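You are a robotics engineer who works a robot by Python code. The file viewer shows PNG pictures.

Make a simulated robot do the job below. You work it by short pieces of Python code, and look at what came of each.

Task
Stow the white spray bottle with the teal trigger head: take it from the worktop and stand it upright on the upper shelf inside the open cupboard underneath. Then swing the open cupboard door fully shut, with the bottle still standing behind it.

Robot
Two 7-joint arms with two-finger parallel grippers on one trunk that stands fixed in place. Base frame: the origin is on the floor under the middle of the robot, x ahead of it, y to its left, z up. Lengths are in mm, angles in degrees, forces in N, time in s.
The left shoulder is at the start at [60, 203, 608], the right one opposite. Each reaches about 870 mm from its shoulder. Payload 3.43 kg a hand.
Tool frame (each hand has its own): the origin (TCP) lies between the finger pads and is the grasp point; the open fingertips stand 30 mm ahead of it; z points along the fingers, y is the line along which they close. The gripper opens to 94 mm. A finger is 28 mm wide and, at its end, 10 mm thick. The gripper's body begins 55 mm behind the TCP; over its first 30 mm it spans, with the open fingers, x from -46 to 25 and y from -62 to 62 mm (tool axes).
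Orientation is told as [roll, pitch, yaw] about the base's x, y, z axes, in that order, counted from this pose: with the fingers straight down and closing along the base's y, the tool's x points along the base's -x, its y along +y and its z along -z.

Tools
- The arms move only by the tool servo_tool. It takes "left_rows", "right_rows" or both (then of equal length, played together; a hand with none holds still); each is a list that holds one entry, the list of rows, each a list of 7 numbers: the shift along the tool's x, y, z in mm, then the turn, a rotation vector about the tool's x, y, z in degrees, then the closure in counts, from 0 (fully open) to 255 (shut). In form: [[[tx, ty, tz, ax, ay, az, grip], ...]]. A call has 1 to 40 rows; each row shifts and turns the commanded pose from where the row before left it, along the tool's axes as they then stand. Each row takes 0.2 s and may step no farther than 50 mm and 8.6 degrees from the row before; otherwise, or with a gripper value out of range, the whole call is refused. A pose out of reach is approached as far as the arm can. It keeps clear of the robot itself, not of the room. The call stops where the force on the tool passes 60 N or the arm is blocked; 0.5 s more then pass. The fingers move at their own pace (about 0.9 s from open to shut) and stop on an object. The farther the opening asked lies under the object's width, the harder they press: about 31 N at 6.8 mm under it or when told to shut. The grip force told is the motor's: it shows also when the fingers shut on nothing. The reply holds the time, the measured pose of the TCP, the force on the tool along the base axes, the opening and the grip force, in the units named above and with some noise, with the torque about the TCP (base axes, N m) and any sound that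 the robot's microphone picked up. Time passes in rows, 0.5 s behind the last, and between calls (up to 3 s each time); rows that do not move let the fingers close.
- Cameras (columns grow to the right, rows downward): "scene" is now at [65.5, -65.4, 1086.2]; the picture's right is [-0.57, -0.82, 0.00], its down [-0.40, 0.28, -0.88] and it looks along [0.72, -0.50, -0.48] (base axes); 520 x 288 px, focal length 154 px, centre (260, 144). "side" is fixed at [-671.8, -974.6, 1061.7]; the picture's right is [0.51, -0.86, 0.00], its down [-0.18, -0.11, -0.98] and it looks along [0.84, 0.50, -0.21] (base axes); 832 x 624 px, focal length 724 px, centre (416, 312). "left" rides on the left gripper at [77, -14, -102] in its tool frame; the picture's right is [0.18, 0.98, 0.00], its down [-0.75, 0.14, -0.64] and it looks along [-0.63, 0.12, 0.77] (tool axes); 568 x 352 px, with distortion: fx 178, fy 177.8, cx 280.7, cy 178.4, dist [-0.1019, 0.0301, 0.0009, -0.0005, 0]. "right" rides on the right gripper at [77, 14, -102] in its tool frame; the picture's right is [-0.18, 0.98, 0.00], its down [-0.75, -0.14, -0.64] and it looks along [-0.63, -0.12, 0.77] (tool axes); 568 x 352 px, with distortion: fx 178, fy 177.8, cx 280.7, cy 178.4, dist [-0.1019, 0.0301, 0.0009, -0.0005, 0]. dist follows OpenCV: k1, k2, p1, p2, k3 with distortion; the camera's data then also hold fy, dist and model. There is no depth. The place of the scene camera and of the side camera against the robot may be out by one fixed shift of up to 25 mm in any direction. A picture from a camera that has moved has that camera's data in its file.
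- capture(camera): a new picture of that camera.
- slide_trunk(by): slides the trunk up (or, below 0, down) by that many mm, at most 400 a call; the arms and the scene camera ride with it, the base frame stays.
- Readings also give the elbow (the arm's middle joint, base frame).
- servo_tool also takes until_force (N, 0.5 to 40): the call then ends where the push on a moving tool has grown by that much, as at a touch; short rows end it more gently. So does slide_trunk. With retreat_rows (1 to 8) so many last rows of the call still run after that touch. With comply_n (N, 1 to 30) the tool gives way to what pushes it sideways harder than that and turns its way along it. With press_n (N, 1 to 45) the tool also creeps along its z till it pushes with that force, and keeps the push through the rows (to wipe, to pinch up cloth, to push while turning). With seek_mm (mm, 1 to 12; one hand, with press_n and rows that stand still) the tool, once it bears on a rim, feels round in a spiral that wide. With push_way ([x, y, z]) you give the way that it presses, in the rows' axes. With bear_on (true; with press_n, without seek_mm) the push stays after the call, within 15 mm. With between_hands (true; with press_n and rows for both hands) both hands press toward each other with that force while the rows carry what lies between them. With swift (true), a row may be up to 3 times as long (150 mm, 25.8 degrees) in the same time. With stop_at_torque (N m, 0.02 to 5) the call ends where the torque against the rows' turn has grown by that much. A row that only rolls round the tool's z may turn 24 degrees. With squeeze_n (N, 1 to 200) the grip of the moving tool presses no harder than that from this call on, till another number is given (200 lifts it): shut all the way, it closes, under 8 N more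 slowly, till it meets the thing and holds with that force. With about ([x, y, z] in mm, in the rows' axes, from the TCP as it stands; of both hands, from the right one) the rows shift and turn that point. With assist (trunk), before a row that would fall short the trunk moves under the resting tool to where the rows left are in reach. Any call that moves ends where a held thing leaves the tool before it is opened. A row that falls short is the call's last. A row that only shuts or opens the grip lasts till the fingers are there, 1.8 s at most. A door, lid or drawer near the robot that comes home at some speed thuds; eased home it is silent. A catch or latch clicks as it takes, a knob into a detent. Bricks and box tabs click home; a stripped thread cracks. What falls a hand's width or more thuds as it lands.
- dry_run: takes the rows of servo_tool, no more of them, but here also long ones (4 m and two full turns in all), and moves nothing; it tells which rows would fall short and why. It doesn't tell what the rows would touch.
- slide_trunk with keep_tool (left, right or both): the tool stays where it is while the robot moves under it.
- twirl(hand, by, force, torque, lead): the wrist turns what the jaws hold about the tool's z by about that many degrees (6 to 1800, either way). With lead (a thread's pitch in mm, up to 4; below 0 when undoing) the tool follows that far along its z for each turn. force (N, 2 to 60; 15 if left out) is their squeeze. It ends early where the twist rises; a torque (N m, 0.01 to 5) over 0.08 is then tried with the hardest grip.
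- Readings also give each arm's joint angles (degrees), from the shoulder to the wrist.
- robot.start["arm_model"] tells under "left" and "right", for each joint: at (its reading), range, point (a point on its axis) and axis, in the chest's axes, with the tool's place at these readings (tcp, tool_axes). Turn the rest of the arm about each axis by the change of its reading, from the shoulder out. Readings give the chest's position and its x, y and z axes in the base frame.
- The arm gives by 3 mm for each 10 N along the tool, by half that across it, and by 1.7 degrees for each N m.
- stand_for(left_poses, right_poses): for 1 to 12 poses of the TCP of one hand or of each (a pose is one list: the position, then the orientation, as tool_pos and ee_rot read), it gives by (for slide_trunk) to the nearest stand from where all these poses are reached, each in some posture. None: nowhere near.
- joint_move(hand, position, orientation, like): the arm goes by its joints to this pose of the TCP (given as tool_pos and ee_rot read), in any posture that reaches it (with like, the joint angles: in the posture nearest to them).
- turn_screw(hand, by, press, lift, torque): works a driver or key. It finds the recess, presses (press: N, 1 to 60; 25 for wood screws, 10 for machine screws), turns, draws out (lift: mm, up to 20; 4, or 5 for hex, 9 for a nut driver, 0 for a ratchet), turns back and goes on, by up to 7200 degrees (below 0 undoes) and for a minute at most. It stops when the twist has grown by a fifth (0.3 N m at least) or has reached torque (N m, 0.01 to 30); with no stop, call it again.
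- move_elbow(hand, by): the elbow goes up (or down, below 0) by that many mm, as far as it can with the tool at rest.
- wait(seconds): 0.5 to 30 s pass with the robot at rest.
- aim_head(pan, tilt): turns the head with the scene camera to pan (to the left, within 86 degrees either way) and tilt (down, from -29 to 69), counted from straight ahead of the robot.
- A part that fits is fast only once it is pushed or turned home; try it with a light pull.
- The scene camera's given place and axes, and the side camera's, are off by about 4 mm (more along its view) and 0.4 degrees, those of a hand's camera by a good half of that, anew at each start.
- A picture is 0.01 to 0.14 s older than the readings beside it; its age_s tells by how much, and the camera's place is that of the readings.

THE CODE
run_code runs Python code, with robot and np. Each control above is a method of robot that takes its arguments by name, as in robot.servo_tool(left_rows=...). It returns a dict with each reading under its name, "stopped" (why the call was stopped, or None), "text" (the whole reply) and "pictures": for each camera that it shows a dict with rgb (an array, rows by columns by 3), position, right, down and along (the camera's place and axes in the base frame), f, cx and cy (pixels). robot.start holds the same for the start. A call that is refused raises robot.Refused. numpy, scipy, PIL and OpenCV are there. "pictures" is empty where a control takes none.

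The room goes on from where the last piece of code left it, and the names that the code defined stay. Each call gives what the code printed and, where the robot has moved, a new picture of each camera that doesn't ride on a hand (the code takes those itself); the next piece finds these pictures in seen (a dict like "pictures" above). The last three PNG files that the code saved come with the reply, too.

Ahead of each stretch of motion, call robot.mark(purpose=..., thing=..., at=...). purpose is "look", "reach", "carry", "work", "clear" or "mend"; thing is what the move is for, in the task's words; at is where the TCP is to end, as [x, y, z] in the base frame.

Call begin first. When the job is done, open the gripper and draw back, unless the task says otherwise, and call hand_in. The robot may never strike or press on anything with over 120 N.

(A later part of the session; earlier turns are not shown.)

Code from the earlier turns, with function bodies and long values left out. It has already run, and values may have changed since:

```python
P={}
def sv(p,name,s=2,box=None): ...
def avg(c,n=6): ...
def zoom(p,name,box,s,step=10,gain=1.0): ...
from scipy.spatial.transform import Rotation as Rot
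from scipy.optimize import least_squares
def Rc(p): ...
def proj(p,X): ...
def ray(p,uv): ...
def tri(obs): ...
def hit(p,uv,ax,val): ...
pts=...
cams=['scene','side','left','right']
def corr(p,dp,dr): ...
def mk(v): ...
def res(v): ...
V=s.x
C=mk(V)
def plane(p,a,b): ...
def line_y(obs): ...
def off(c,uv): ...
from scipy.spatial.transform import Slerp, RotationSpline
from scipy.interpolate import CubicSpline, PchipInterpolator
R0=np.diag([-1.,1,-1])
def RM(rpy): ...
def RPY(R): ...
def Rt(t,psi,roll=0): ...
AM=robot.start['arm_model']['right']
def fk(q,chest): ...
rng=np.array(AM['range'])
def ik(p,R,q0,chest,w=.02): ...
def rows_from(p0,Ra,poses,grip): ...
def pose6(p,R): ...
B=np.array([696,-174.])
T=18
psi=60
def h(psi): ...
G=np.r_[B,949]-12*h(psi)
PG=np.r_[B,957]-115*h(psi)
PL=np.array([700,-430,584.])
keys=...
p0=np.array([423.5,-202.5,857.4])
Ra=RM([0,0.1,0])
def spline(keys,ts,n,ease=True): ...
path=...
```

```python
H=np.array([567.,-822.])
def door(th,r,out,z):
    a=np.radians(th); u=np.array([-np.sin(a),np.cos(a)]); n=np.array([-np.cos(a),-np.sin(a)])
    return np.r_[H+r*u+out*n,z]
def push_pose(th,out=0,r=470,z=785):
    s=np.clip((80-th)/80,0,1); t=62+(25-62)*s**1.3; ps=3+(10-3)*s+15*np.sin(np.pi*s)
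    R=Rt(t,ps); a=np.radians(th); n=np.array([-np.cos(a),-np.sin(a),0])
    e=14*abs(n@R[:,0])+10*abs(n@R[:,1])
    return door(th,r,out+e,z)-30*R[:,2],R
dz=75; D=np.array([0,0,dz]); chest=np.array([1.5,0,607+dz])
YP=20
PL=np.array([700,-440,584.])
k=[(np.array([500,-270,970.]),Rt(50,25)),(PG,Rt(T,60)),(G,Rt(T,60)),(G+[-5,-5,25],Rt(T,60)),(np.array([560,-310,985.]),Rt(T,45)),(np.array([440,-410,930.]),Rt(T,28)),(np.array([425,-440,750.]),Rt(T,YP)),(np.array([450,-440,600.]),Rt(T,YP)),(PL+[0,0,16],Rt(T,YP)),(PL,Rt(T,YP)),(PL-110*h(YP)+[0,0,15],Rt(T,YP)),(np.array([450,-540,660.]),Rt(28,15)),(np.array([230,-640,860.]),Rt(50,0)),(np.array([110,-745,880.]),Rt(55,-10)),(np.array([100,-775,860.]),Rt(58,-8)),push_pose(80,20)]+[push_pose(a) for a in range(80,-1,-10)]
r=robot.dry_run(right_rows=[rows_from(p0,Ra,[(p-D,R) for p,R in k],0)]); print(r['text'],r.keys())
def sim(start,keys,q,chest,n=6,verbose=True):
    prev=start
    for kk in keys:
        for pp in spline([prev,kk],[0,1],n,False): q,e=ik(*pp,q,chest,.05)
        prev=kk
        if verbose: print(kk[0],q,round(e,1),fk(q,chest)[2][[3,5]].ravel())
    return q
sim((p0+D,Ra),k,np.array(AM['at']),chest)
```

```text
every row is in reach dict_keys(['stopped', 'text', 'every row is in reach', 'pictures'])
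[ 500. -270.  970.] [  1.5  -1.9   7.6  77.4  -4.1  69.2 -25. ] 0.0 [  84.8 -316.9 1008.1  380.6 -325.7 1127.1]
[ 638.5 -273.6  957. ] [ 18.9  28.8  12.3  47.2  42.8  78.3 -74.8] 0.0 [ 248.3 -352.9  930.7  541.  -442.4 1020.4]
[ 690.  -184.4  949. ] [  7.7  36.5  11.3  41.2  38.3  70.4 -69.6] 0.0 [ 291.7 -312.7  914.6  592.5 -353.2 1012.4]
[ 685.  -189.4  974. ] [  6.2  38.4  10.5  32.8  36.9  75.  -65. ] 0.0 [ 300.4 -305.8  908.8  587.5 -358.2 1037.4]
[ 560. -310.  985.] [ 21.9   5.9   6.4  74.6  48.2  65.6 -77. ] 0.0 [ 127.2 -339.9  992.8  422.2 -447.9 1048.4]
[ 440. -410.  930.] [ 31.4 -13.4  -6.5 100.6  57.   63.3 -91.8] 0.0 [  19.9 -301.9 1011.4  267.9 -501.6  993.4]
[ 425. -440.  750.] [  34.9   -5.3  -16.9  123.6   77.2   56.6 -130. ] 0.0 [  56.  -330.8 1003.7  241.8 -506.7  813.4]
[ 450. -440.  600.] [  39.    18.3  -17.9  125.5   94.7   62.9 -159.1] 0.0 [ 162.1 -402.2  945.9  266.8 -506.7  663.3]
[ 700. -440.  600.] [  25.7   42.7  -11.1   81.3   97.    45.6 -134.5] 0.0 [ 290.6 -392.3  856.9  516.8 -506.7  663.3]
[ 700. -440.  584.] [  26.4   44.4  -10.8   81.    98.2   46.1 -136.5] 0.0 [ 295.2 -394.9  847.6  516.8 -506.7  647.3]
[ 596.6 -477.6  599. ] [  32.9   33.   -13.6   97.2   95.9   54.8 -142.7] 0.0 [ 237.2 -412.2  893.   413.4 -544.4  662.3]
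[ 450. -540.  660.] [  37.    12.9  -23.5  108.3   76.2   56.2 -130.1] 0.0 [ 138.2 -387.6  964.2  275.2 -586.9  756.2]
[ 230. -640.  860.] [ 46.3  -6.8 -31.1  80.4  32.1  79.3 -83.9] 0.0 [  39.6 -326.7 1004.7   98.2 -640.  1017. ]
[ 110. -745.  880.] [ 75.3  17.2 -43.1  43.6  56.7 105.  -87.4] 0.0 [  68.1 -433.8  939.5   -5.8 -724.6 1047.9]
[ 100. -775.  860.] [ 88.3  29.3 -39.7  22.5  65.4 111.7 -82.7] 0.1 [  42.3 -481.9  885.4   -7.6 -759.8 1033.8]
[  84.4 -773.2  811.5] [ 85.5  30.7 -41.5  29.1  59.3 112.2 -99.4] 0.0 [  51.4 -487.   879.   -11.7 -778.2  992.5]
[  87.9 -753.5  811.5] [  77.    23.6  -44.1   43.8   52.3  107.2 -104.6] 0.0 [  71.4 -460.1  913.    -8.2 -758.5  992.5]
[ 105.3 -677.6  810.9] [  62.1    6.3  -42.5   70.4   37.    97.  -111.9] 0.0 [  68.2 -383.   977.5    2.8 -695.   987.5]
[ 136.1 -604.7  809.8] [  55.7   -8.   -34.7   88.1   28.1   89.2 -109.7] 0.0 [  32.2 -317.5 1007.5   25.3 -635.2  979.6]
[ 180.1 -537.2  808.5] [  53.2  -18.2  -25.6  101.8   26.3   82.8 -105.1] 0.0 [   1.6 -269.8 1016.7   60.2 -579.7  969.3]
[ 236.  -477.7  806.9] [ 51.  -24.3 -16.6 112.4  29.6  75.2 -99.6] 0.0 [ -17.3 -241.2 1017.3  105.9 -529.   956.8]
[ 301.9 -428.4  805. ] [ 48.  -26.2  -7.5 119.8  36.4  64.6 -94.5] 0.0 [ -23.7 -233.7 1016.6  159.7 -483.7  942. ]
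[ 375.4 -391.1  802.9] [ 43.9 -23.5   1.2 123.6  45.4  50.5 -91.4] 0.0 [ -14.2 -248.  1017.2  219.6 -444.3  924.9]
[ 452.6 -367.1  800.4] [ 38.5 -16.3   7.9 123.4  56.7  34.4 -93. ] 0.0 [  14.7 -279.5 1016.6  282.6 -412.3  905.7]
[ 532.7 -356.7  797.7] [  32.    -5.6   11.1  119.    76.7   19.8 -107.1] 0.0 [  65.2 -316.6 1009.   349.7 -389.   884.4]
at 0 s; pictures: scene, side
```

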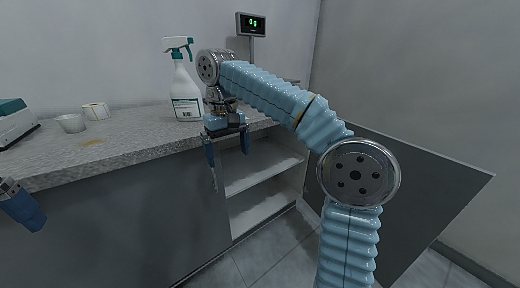

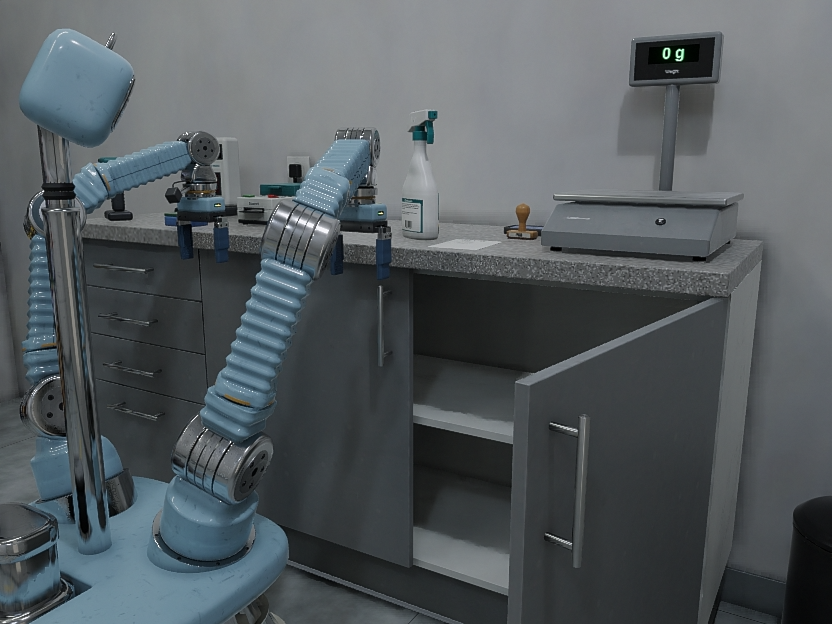

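```python
import itertools
def boxpts(x,y,z,n=3): return np.array(list(itertools.product(np.linspace(*x,n),np.linspace(*y,n),np.linspace(*z,n))))
def handpts(w=94):
    return np.vstack([boxpts((-14,14),(w/2,w/2+10),(0,30)),boxpts((-14,14),(-w/2-10,-w/2),(0,30)),boxpts((-15,15),(w/2,w/2+17),(-55,5)),boxpts((-15,15),(-w/2-17,-w/2),(-55,5)),boxpts((-46,25),(-62,62),(-100,-55),5),boxpts((59,95),(-4,32),(-120,-84)),boxpts((-45,45),(-45,45),(-245,-110),4)])
def boxd(X,lo,hi): return np.linalg.norm(np.maximum(np.maximum(np.array(lo)-X,X-np.array(hi)),0),axis=1).min()
OBS={'top':([541,-822,829],[1030,1000,868]),'rail':([585,-822,811],[1030,400,830]),'shelf':([591,-822,484],[1030,400,502]),'ldoor':([567,-222,150],[585,400,829]),'lhandle':([522,-185,615],[567,-168,790]),'scale':([640,-790,868],[980,-470,990]),'sidewall':([585,-822,150],[1030,-802,829])}
def clear(path,pts,extra={}):
    X=np.vstack([pts@R.T+p for p,R in path]); return {k:round(float(boxd(X,*v))) for k,v in {**OBS,**extra}.items()}
def bottle_clear(path,pts):
    X=np.vstack([pts@R.T+p for p,R in path])-np.r_[B,0]; X=np.c_[X@h(60),X@h(150),X[:,2]]
    return boxd(X,[-55,-31,867],[55,31,1140])
def show(r):
    print('stopped',r['stopped'])
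    for k in ['clock','right_tool_pos','right_ee_rot','right_wrist_force','right_ft_torque','right_gripper_width','right_gripper_force','right_joint angles','right_elbow','chest position']:
        if k in r: print(k,list(np.round(r[k],2)) if np.ndim(r[k]) else r[k])
def cur(r): return np.array(r['right_tool_pos'],float),RM(r['right_ee_rot'])
def steps(rows): a=np.array(rows); return np.linalg.norm(a[:,:3],axis=1).max(),np.linalg.norm(a[:,3:6],axis=1).max()
mid=(np.array([545,-280,962.]),Rt(50,32))
path=spline([(p0+D,Ra),mid,(PG,Rt(T,60))],[0,.55,1],16)
cl=clear(path,handpts()); bc=bottle_clear(path,handpts()); st=steps(rows_from(p0+D,Ra,path,0)); print(cl,bc,st)
assert cl['top']>15 and bc>20 and st[1]<8.5
robot.mark(purpose='reach',thing='white spray bottle',at=[float(x) for x in G])
r=robot.slide_trunk(by=75); print(r['text'])
s0=cur(r)
path=spline([s0,mid,(PG,Rt(T,60))],[0,.55,1],16)
assert clear(path,handpts())['top']>15
r=robot.servo_tool(right_rows=[rows_from(*s0,path,0)]); print(r['text'])
cmd=path[-1]
Q=avg('right',4); zoom(Q,'a.png',(0,0,568,352),3,20,gain=1.2)
```

```text
{'top': 25, 'rail': 63, 'shelf': 391, 'ldoor': 106, 'lhandle': 138, 'scale': 55, 'sidewall': 335} 31.50701158108074 (np.float64(20.7893501786656), np.float64(7.542535077870604))
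clock: 1.5
left_tool_pos: [425.2, 204.3, 930.1]
left_ee_rot: [0.0, 0.2, 0.0]
left_wrist_force: [-0.3, 0.2, -0.8]
left_ft_torque: [0.0, -0.02, -0.03]
left_gripper_width: 94.0
left_gripper_force: 0.0
left_joint angles: [-21.3, 9.1, 2.3, 70.4, -19.7, 107.8, 18.7]
left_elbow: [144.0, 285.2, 1008.4]
right_tool_pos: [424.7, -203.7, 931.9]
right_ee_rot: [-0.1, 0.1, -0.1]
right_wrist_force: [-0.2, 0.6, 0.6]
right_ft_torque: [0.0, 0.04, 0.0]
right_gripper_width: 93.8
right_gripper_force: 0.1
right_joint angles: [-9.4, 9.4, 17.1, 70.3, -21.8, 108.7, 20.9]
right_elbow: [147.5, -291.6, 1005.0]
trunk travel left (down, up): [-238.0, 12.0]
chest position: [0.5, 0.7, 682.1]
chest axes: [[1.0, 0.0, -0.0019], [0.0, 1.0, 0.0001], [0.0019, -0.0001, 1.0]]
head pan, tilt: [-35.0, 28.7]
clock: 5.9
left_tool_pos: [425.0, 203.8, 930.6]
left_ee_rot: [0.0, 0.2, 0.0]
left_wrist_force: [-0.3, -0.7, -0.4]
left_ft_torque: [-0.02, -0.01, 0.02]
left_gripper_width: 94.0
left_gripper_force: 0.0
left_joint angles: [-21.4, 9.0, 2.3, 70.4, -19.7, 107.9, 18.8]
left_elbow: [141.6, 281.2, 1009.1]
right_tool_pos: [636.7, -272.0, 958.0]
right_ee_rot: [0.7, -72.0, 59.5]
right_wrist_force: [-0.2, 0.2, -0.8]
right_ft_torque: [0.0, 0.02, -0.01]
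right_gripper_width: 93.8
right_gripper_force: 0.1
right_joint angles: [23.1, 28.6, 21.2, 47.9, 37.5, 76.7, -72.8]
right_elbow: [243.6, -360.6, 927.9]
right joints allow a turn about the tool's z of: [250.0, -100.0]
trunk travel left (down, up): [-238.0, 12.0]
chest position: [0.8, 0.4, 682.1]
chest axes: [[1.0, 0.0, -0.0023], [0.0, 1.0, 0.0005], [0.0023, -0.0005, 1.0]]
head pan, tilt: [-35.0, 28.7]
at 6 s; pictures: scene, side, a.png
```

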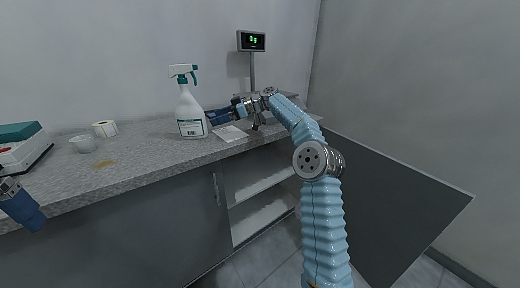

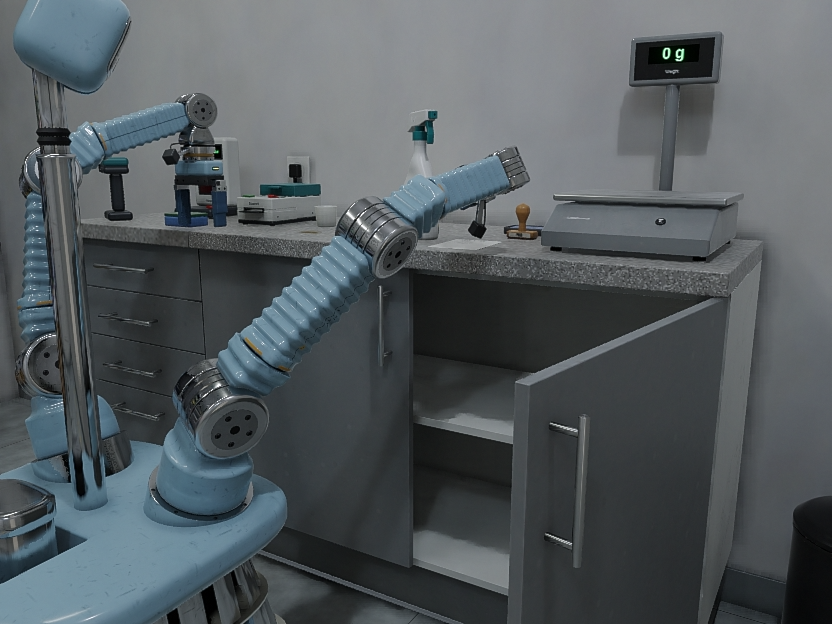

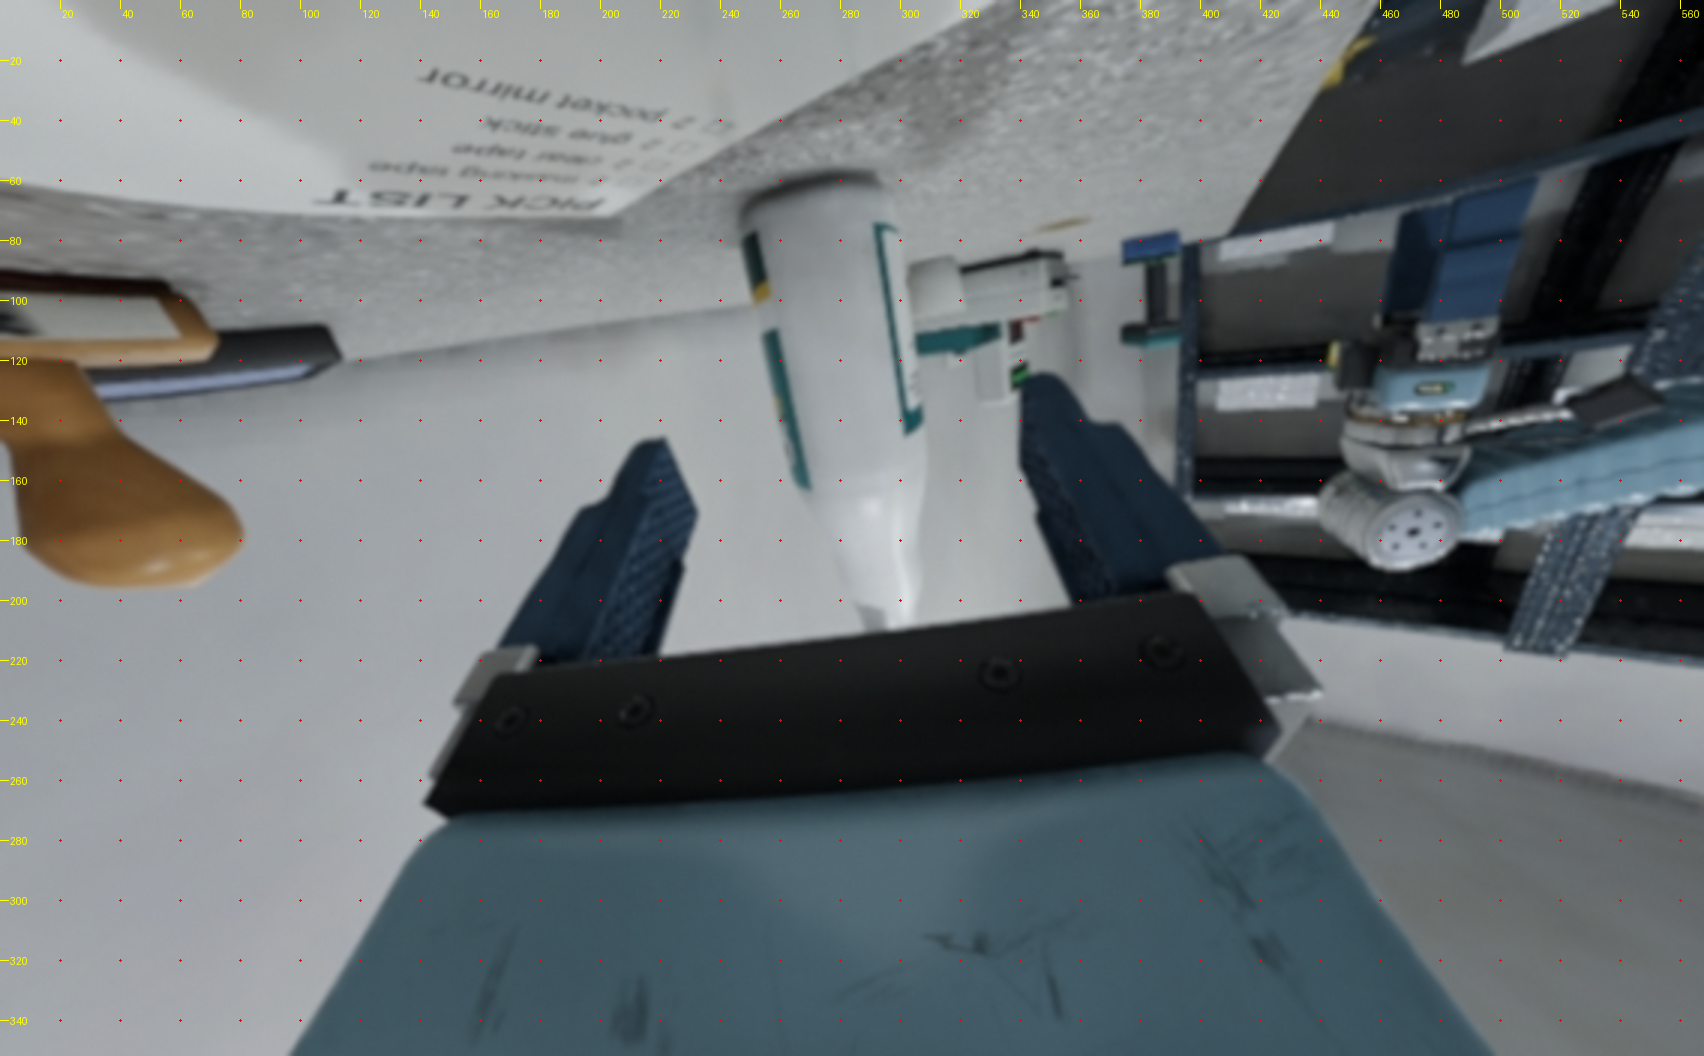

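```python
def fixcam(p,c):
    i=cams.index(c); return corr(p,V[3+6*i:6+6*i]+V[:3],V[6+6*i:9+6*i])
C['q']=Q; S2=fixcam(avg('scene'),'scene')
for uv in [(247,80),(298.5,76),(255,122),(306,120),(265,160),(309,150),(285,205),(305,205)]: print(uv,off('q',uv))
for nm,uv in [('label_tr',(301.5,145)),('label_br',(291,74))]:
    print(nm,tri([(C[c],np.array(u)) for c,u in pts[nm].items()]+[(Q,np.array(uv))]), tri([(C['scene'],np.array(pts[nm]['scene'])),(Q,np.array(uv))]))
print('paper corner',tri([(C['side'],np.array((456,239))),(Q,np.array((205,72)))]))
print('base',hit(Q,(272,57.5),2,867), (hit(Q,(272,57.5),2,867)-np.r_[B,0])@h(60))
zoom(S2,'a.png',(160,55,290,150),10,10,gain=1.3)
print(proj(S2,[np.r_[B,1078],np.r_[B,920]-55*h(60),np.r_[B,920]+55*h(60)]))
pp,RR=cur(r); print(proj(S2,[pp+RR@[0,52,30],pp+RR@[0,-52,30]]))
```

```text
(247, 80) (np.float64(48.6), np.float64(-31.8), np.float64(876.2))
(298.5, 76) (np.float64(63.4), np.float64(29.3), np.float64(882.9))
(255, 122) (np.float64(48.2), np.float64(-33.2), np.float64(925.7))
(306, 120) (np.float64(63.8), np.float64(31.0), np.float64(934.8))
(265, 160) (np.float64(48.7), np.float64(-31.2), np.float64(976.7))
(309, 150) (np.float64(63.5), np.float64(29.7), np.float64(973.9))
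(285, 205) (np.float64(52.3), np.float64(-16.5), np.float64(1052.0))
(305, 205) (np.float64(59.6), np.float64(13.5), np.float64(1057.9))
label_tr (array([ 656.2, -203.6,  955.9]), [array([-0.1, -0.2]), array([0.1, 0. ]), array([-0.1, -0.3])]) (array([ 656.2, -203.4,  956.2]), [array([ 0., -0.]), array([ 0. , -0.1])])
label_br (array([ 656.3, -203.4,  886.2]), [array([-0.2,  0.3]), array([ 0.1, -0.1]), array([-0.2,  0.3])]) (array([ 656.2, -203.1,  885.9]), [array([ 0., -0.]), array([ 0. , -0.1])])
paper corner (array([ 721.7, -249.2,  869.3]), [array([0.2, 0.3]), array([0.6, 0.6])])
base [ 672.4 -206.1  867. ] -39.62605857511145
[[183.2  83.5]
 [206.7 125.3]
 [178.3 126.1]]
[[211.  123.1]
 [215.6 114.4]]
at 6 s; pictures: a.png
```

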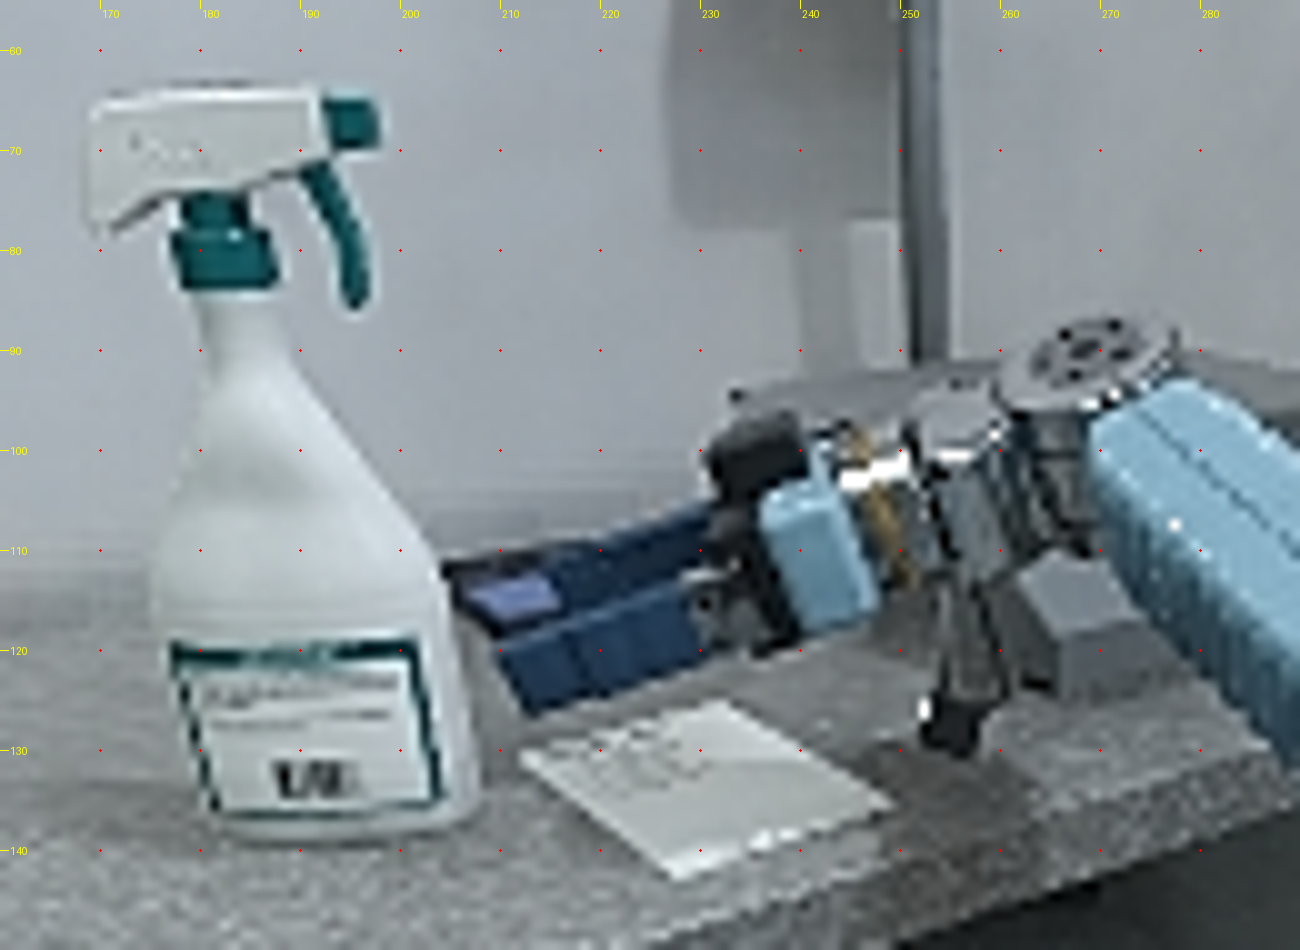

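```python
B=np.array([696,-174.])-1.2*h(150)[:2]
G=np.r_[B,947]-11.5*h(60)
s=(.5*(cur(r)[0]+cmd[0]),cmd[1])
path=spline([s,(G,Rt(T,60))],[0,1],7)
rows=rows_from(*s,path,0)+[[0,0,0,0,0,0,255]]
robot.mark(purpose='reach',thing='white spray bottle',at=[float(x) for x in G])
r=robot.servo_tool(right_rows=[rows]); show(r); rg=r
cmd=path[-1]
Qg=avg('right',3); zoom(Qg,'a.png',(0,0,568,352),2,20,gain=1.2)
Sg=fixcam(avg('scene'),'scene'); zoom(Sg,'b.png',(160,55,290,150),10,10,gain=1.3)
```

```text
stopped None
clock 8.7
right_tool_pos [np.float64(691.3), np.float64(-182.3), np.float64(948.6)]
right_ee_rot [np.float64(0.7), np.float64(-72.0), np.float64(59.5)]
right_wrist_force [np.float64(-0.9), np.float64(-0.3), np.float64(2.9)]
right_ft_torque [np.float64(0.01), np.float64(-0.04), np.float64(-0.04)]
right_gripper_width 59.9
right_gripper_force 30.5
right_joint angles [np.float64(10.8), np.float64(36.9), np.float64(19.9), np.float64(41.1), np.float64(31.7), np.float64(69.0), np.float64(-67.3)]
right_elbow [np.float64(291.8), np.float64(-320.6), np.float64(910.9)]
chest position [np.float64(0.8), np.float64(0.5), np.float64(682.2)]
at 9 s; pictures: scene, side, a.png, b.png
```

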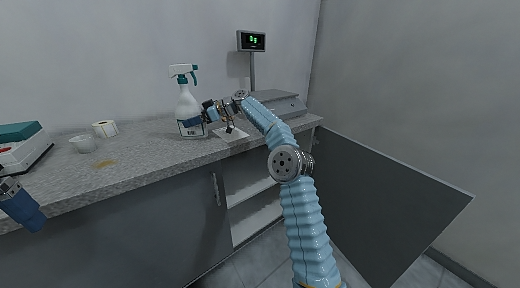

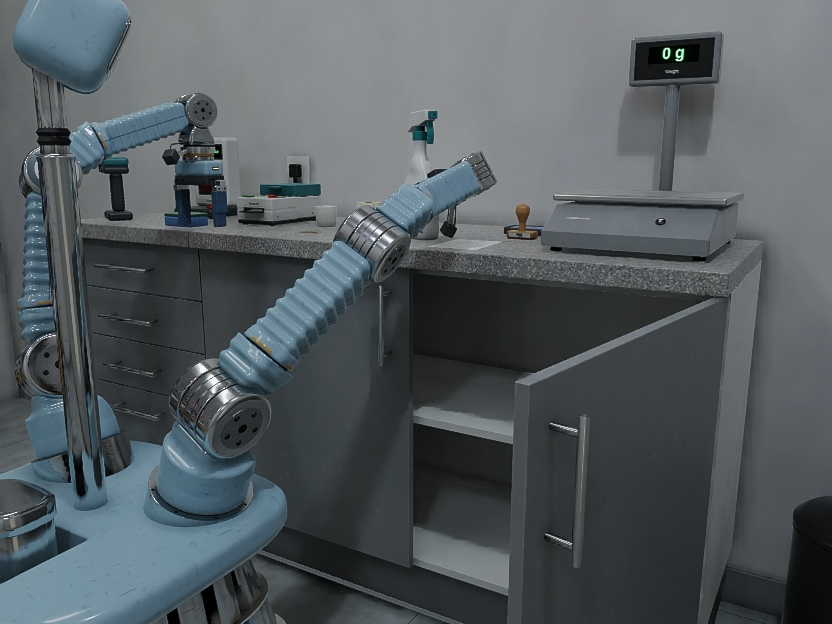

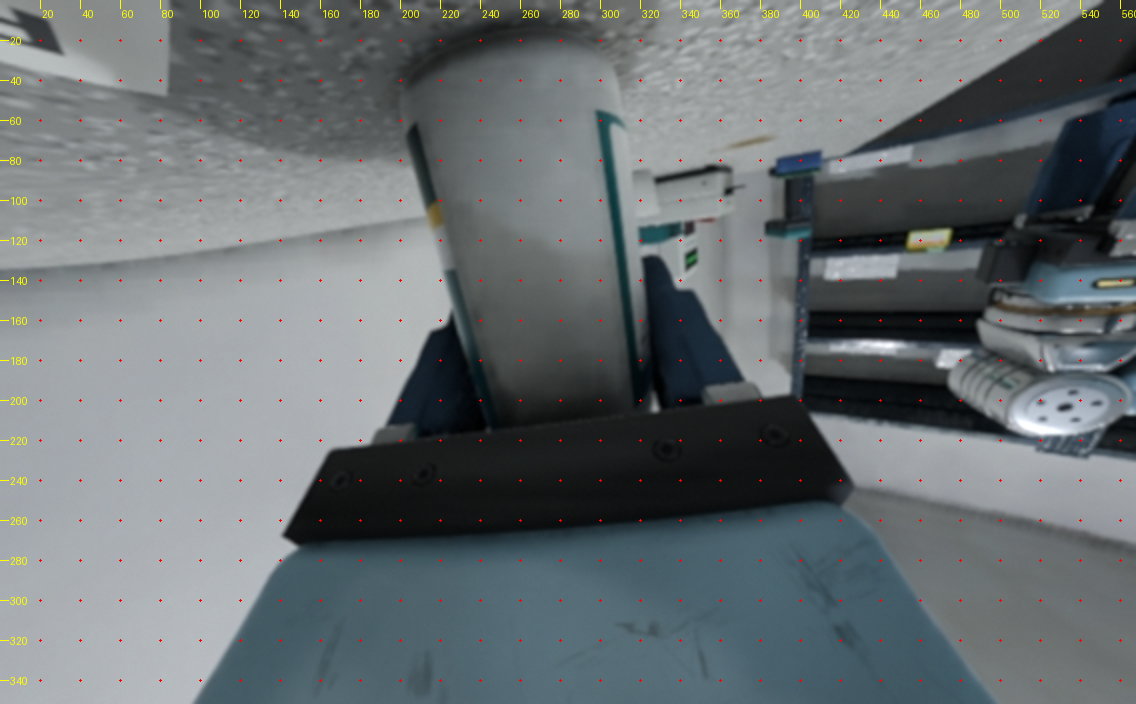

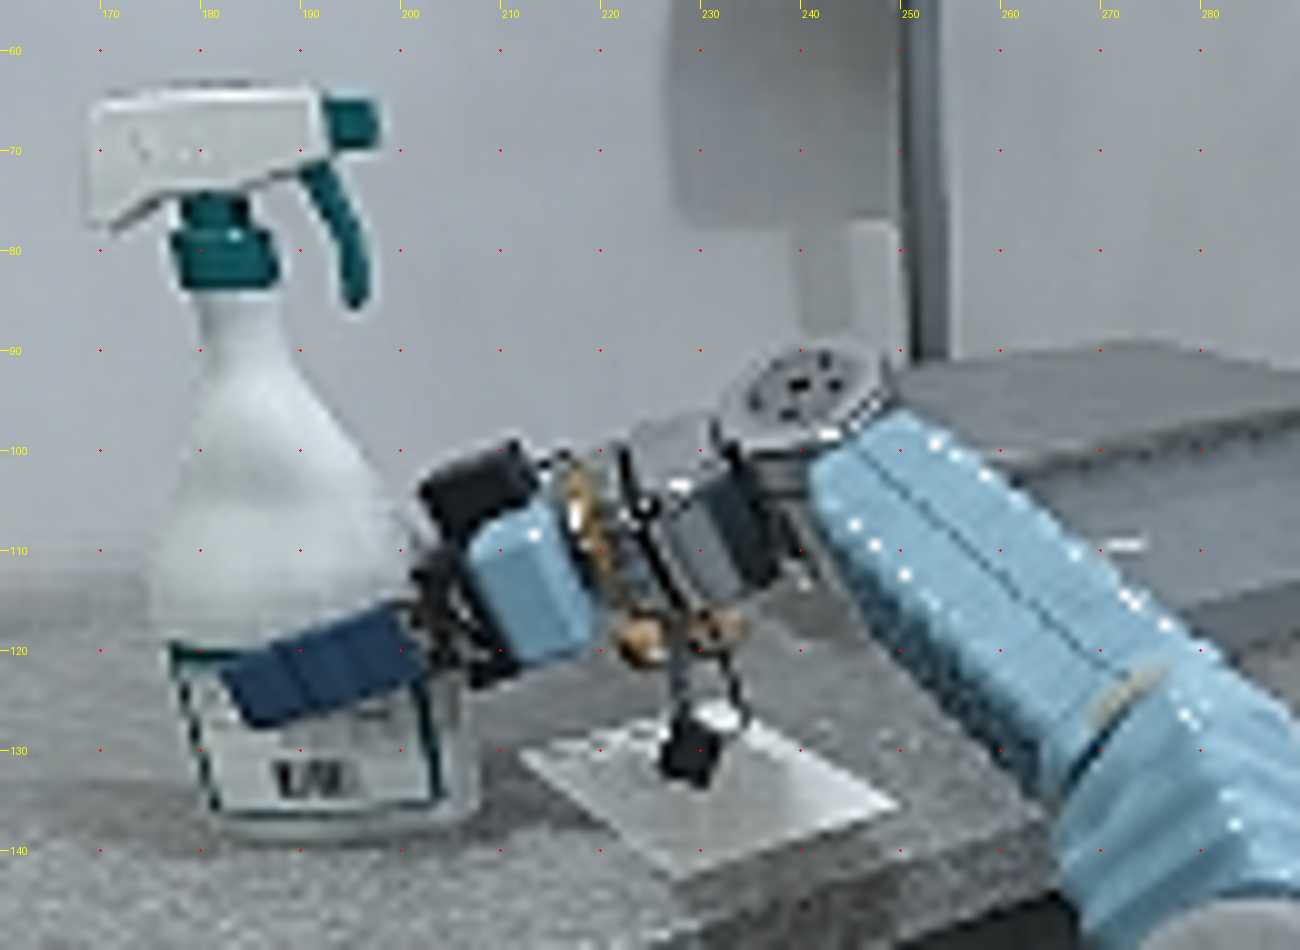

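```python
def show(r):
    print('stopped',r['stopped'])
    for l in r['text'].split('\n'):
        if not l.startswith(('left','chest axes','head','trunk')): print(l)
pg,Rg=np.array([690.8,-183.5,948]),Rt(T,60)
bp=np.vstack([boxpts((-55,55),(-31,31),(866,985),5),boxpts((-62,45),(-18,18),(985,1141),6)])
bw=np.c_[B[0]+bp[:,0]*h(60)[0]+bp[:,1]*h(150)[0],B[1]+bp[:,0]*h(60)[1]+bp[:,1]*h(150)[1],bp[:,2]]
BT=(bw-pg)@Rg
YP=15
FR=np.array([462,-425,602.])
ck=[(pg,Rg),(pg+[-8,-7,22],Rt(T,59.5)),(np.array([620,-250,990.]),Rt(T,53)),(np.array([500,-350,985.]),Rt(T,38)),(np.array([435,-410,900.]),Rt(T,26)),(np.array([428,-430,740.]),Rt(T,18)),(np.array([432,-432,630.]),Rt(T,YP)),(np.array([452,-428,602.]),Rt(T,YP))]
def chord(keys,pw=1): return np.r_[0,np.cumsum([np.linalg.norm(b[0]-a[0])**pw for a,b in zip(keys,keys[1:])])]
path=spline(ck,chord(ck,.8),28)
rows=rows_from(pg,Rg,path,255)
print(steps(rows)); print(clear(path[3:],BT),clear(path[3:],handpts(60)))
print(robot.dry_run(right_rows=[rows+rows_from(*path[-1],[(np.array([700,-385,602.]),Rt(T,YP)),(np.array([700,-385,580.]),Rt(T,YP))],255)])['text'])
q=sim((pg,Rg),path,np.array(rg['right_joint angles']),np.array([.8,.4,682]),1)
```

```text
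(np.float64(34.615888444672315), np.float64(3.5132014463548633))
{'top': 13, 'rail': 66, 'shelf': 70, 'ldoor': 79, 'lhandle': 128, 'scale': 142, 'sidewall': 364} {'top': 49, 'rail': 87, 'shelf': 131, 'ldoor': 104, 'lhandle': 159, 'scale': 74, 'sidewall': 341}
every row is in reach
[ 688.8 -185.1  955.5] [ 10.5  37.5  19.6  39.1  31.3  70.1 -66.4] 0.0 [ 293.6 -317.7  909.2  590.9 -353.8 1018.8]
[ 685.6 -187.9  964.7] [ 10.1  37.5  19.4  37.3  31.   71.4 -65.1] 0.0 [ 293.7 -316.2  909.9  587.2 -356.2 1028. ]
[ 679.9 -193.3  973.8] [ 10.2  36.5  19.2  37.   30.9  72.1 -64.3] 0.0 [ 289.4 -317.6  913.5  580.2 -360.8 1037.1]
[ 670.  -202.7  980.9] [ 11.6  33.7  19.3  40.1  31.6  71.4 -64.4] 0.0 [ 276.3 -324.1  922.8  567.7 -368.7 1044.3]
[ 655.6 -216.6  985.7] [ 14.2  29.4  19.6  45.9  33.1  69.7 -65.6] 0.0 [ 254.5 -333.8  936.   549.1 -379.9 1049.1]
[ 637.  -234.3  988.4] [ 17.6  24.2  19.6  52.9  35.5  67.8 -67.5] 0.0 [ 226.8 -342.8  950.6  524.9 -393.8 1051.8]
[ 615.2 -254.3  990.5] [ 21.3  18.7  19.3  59.7  38.4  66.4 -69.6] 0.0 [ 196.3 -348.2  964.6  496.4 -408.9 1053.9]
[ 591.6 -274.9  993.1] [ 24.8  13.3  18.3  65.7  41.5  65.8 -71.6] 0.0 [ 166.  -348.7  977.2  465.6 -423.7 1056.5]
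[ 566.7 -295.6  995.3] [ 27.9   8.   16.7  71.1  44.7  65.7 -73.7] 0.0 [ 136.6 -344.7  988.1  433.4 -437.8 1058.7]
[ 541.4 -316.2  995.3] [ 30.7   2.9  14.5  76.2  47.7  65.9 -75.8] 0.0 [ 108.9 -337.1  997.2  400.4 -450.9 1058.7]
[ 516.3 -336.6  991.2] [ 33.1  -1.9  11.8  81.4  50.6  66.1 -78.4] 0.0 [  83.5 -327.1 1004.2  367.7 -462.7 1054.6]
[ 492.4 -356.4  980.8] [ 35.1  -6.2   8.6  87.   53.2  66.  -81.7] 0.0 [  61.2 -315.9 1009.2  336.4 -473.4 1044.2]
[ 470.5 -375.3  963. ] [ 36.9  -9.8   5.3  93.   55.7  65.4 -85.8] 0.0 [  42.9 -305.2 1012.3  307.6 -482.5 1026.4]
[ 452.1 -392.2  939.1] [ 38.3 -12.5   2.1  99.1  58.2  64.2 -90.8] 0.0 [  29.6 -296.6 1013.9  283.2 -489.7 1002.5]
[ 438.4 -406.1  910.6] [ 39.5 -14.   -0.7 105.   60.7  62.4 -96.3] 0.0 [  21.9 -291.5 1014.5  264.6 -494.5  974. ]
[ 430.5 -416.1  879.2] [  40.2  -14.3   -3.   110.4   63.6   60.3 -102.5] 0.0 [  20.1 -290.9 1014.5  253.  -496.6  942.6]
[ 427.4 -422.4  846.2] [  40.7  -13.4   -4.8  115.2   67.1   58.  -109.2] 0.0 [  23.4 -294.7 1013.8  247.2 -496.6  909.5]
[ 427.2 -426.1  812.4] [  41.   -11.6   -6.2  119.5   71.3   56.  -116.5] 0.0 [  31.  -302.2 1012.4  244.9 -495.2  875.8]
[ 428.  -428.3  778.7] [  41.4   -9.1   -7.5  123.1   76.    54.6 -124.3] 0.0 [  41.9 -312.3 1009.9  244.1 -493.   842.1]
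[ 428.1 -429.7  745.9] [  42.    -6.1   -8.6  126.3   80.9   54.1 -132.2] 0.0 [  55.1 -324.3 1006.1  243.  -490.7  809.3]
[ 426.8 -431.1  714.9] [  42.7   -2.7   -9.6  128.8   85.5   54.5 -139.9] 0.0 [  69.4 -337.3 1000.8  240.5 -488.7  778.2]
[ 425.2 -432.3  686.7] [  43.6    0.8  -10.3  130.7   89.6   55.4 -146.7] 0.0 [  84.1 -350.7  993.9  238.1 -486.9  750.1]
[ 425.3 -432.8  662.5] [  44.3    4.3  -10.8  131.8   93.    56.4 -152.3] 0.0 [  98.4 -363.8  985.8  237.5 -485.3  725.9]
[ 427.9 -432.7  642.8] [  44.6    7.6  -10.9  132.2   95.9   57.3 -156.7] 0.0 [ 111.6 -375.3  977.4  239.7 -483.8  706.2]
[ 433.1 -431.8  627.7] [  44.6   10.4  -10.7  132.1   98.2   57.8 -159.7] 0.0 [ 123.4 -384.6  969.3  244.7 -482.3  691. ]
[ 439.9 -430.5  616.5] [  44.4   12.7  -10.4  131.6  100.1   57.9 -161.8] 0.0 [ 133.5 -391.5  962.3  251.6 -480.9  679.8]
[ 446.6 -429.1  608.2] [  44.    14.6  -10.   131.   101.6   57.9 -163.3] 0.0 [ 141.7 -396.5  956.5  258.3 -479.6  671.5]
[ 452. -428.  602.] [  43.8   16.    -9.7  130.4  102.8   57.8 -164.3] 0.0 [ 148.  -400.1  952.   263.7 -478.5  665.3]
at 9 s; pictures: scene, side
```

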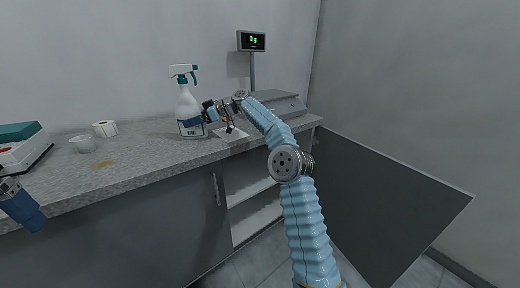

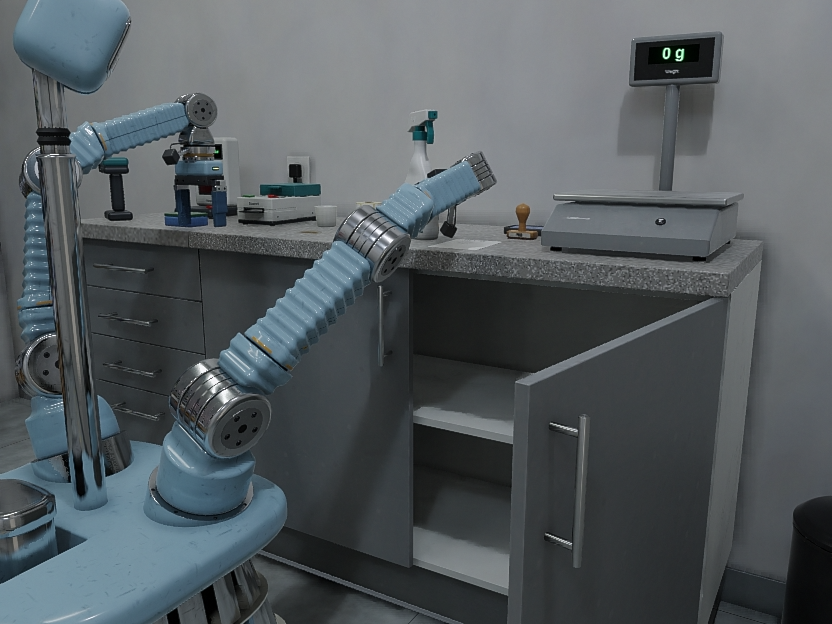

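```python
ck=[(pg,Rg),(pg+[-7,-6,23],Rt(T,59.5)),(np.array([620,-245,992.]),Rt(T,53)),(np.array([485,-355,988.]),Rt(T,38)),(np.array([428,-420,895.]),Rt(T,26)),(np.array([428,-448,740.]),Rt(T,18)),(np.array([434,-452,630.]),Rt(T,YP)),(np.array([455,-448,603.]),Rt(T,YP))]
path=spline(ck,chord(ck,.8),28)
rows=rows_from(pg,Rg,path,255)
cl=clear(path[3:],BT); print(steps(rows),cl)
d=robot.dry_run(right_rows=[rows])['text']; print(d)
assert cl['top']>22 and 'every row' in d
robot.mark(purpose='carry',thing='white spray bottle',at=[705,-400,584])
r=robot.servo_tool(right_rows=[rows]); show(r); cmd=path[-1]
Qc=avg('right',3); zoom(Qc,'a.png',(0,0,568,352),3,20,gain=1.5)
Sd=fixcam(avg('side',3),'side'); zoom(Sd,'b.png',(330,250,570,520),5,10,gain=1.4)
```

```text
(np.float64(35.72674039043183), np.float64(3.415552303374693)) {'top': 20, 'rail': 70, 'shelf': 67, 'ldoor': 80, 'lhandle': 129, 'scale': 145, 'sidewall': 344}
every row is in reach
Traceback (most recent call last):
  File "code15", line 7, in <module>
    assert cl['top']>22 and 'every row' in d
           ^^^^^^^^^^^^^^^^^^^^^^^^^^^^^^^^^
AssertionError
at 9 s; pictures: scene, side
```

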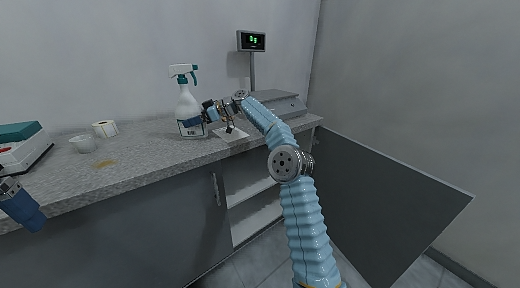

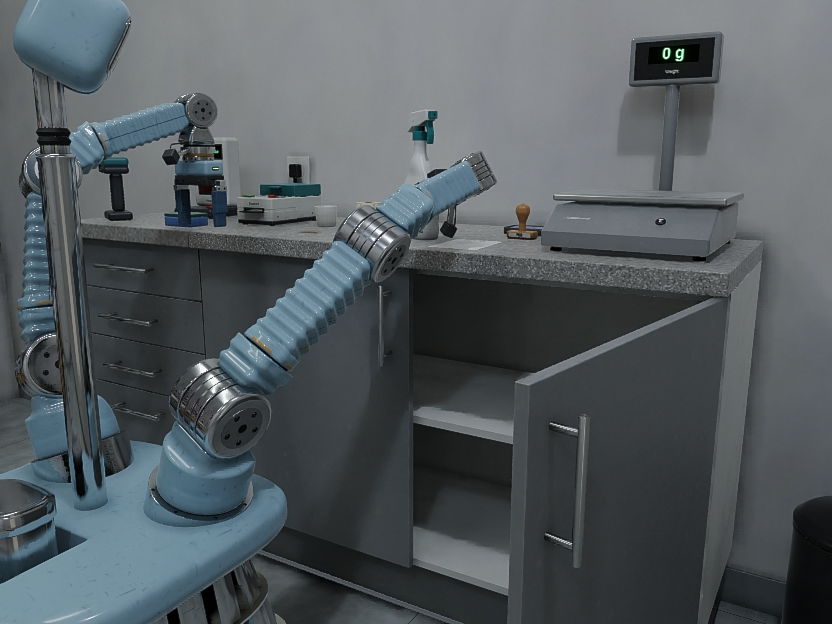

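```python
ck[3]=(np.array([470,-365,990.]),Rt(T,37)); ck[4]=(np.array([420,-425,895.]),Rt(T,26))
path=spline(ck,chord(ck,.8),28)
rows=rows_from(pg,Rg,path,255)
per=[clear([p],BT)['top'] for p in path]; print(steps(rows),per)
d=robot.dry_run(right_rows=[rows])['text']; print(d)
assert min(per[3:])>22 and 'every row' in d
robot.mark(purpose='carry',thing='white spray bottle',at=[705,-400,584])
r=robot.servo_tool(right_rows=[rows]); show(r); cmd=path[-1]
Qc=avg('right',3); zoom(Qc,'a.png',(0,0,568,352),3,20,gain=1.5)
Sd=fixcam(avg('side',3),'side'); zoom(Sd,'b.png',(330,250,570,520),5,10,gain=1.4)
```

```text
(np.float64(36.11831720055553), np.float64(3.25997506910563)) [6, 16, 25, 33, 37, 40, 43, 47, 51, 53, 51, 42, 30, 32, 43, 49, 49, 46, 44, 54, 54, 55, 55, 53, 48, 44, 43, 43]
every row is in reach
stopped None
clock: 14.8
right_tool_pos: [455.2, -446.4, 602.2]
right_ee_rot: [0.7, -72.2, 14.7]
right_wrist_force: [-0.4, -0.1, -7.7]
right_ft_torque: [-0.02, 0.11, -0.03]
right_gripper_width: 59.9
right_gripper_force: 31.5
right_joint angles: [45.6, 16.4, -9.4, 127.2, 99.6, 58.5, -160.9]
right_elbow: [148.9, -403.5, 946.1]
right joints allow a turn about the tool's z of: [330.0, -10.0]
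chest position: [1.5, -0.6, 681.6]
at 15 s; pictures: scene, side, a.png, b.png
```

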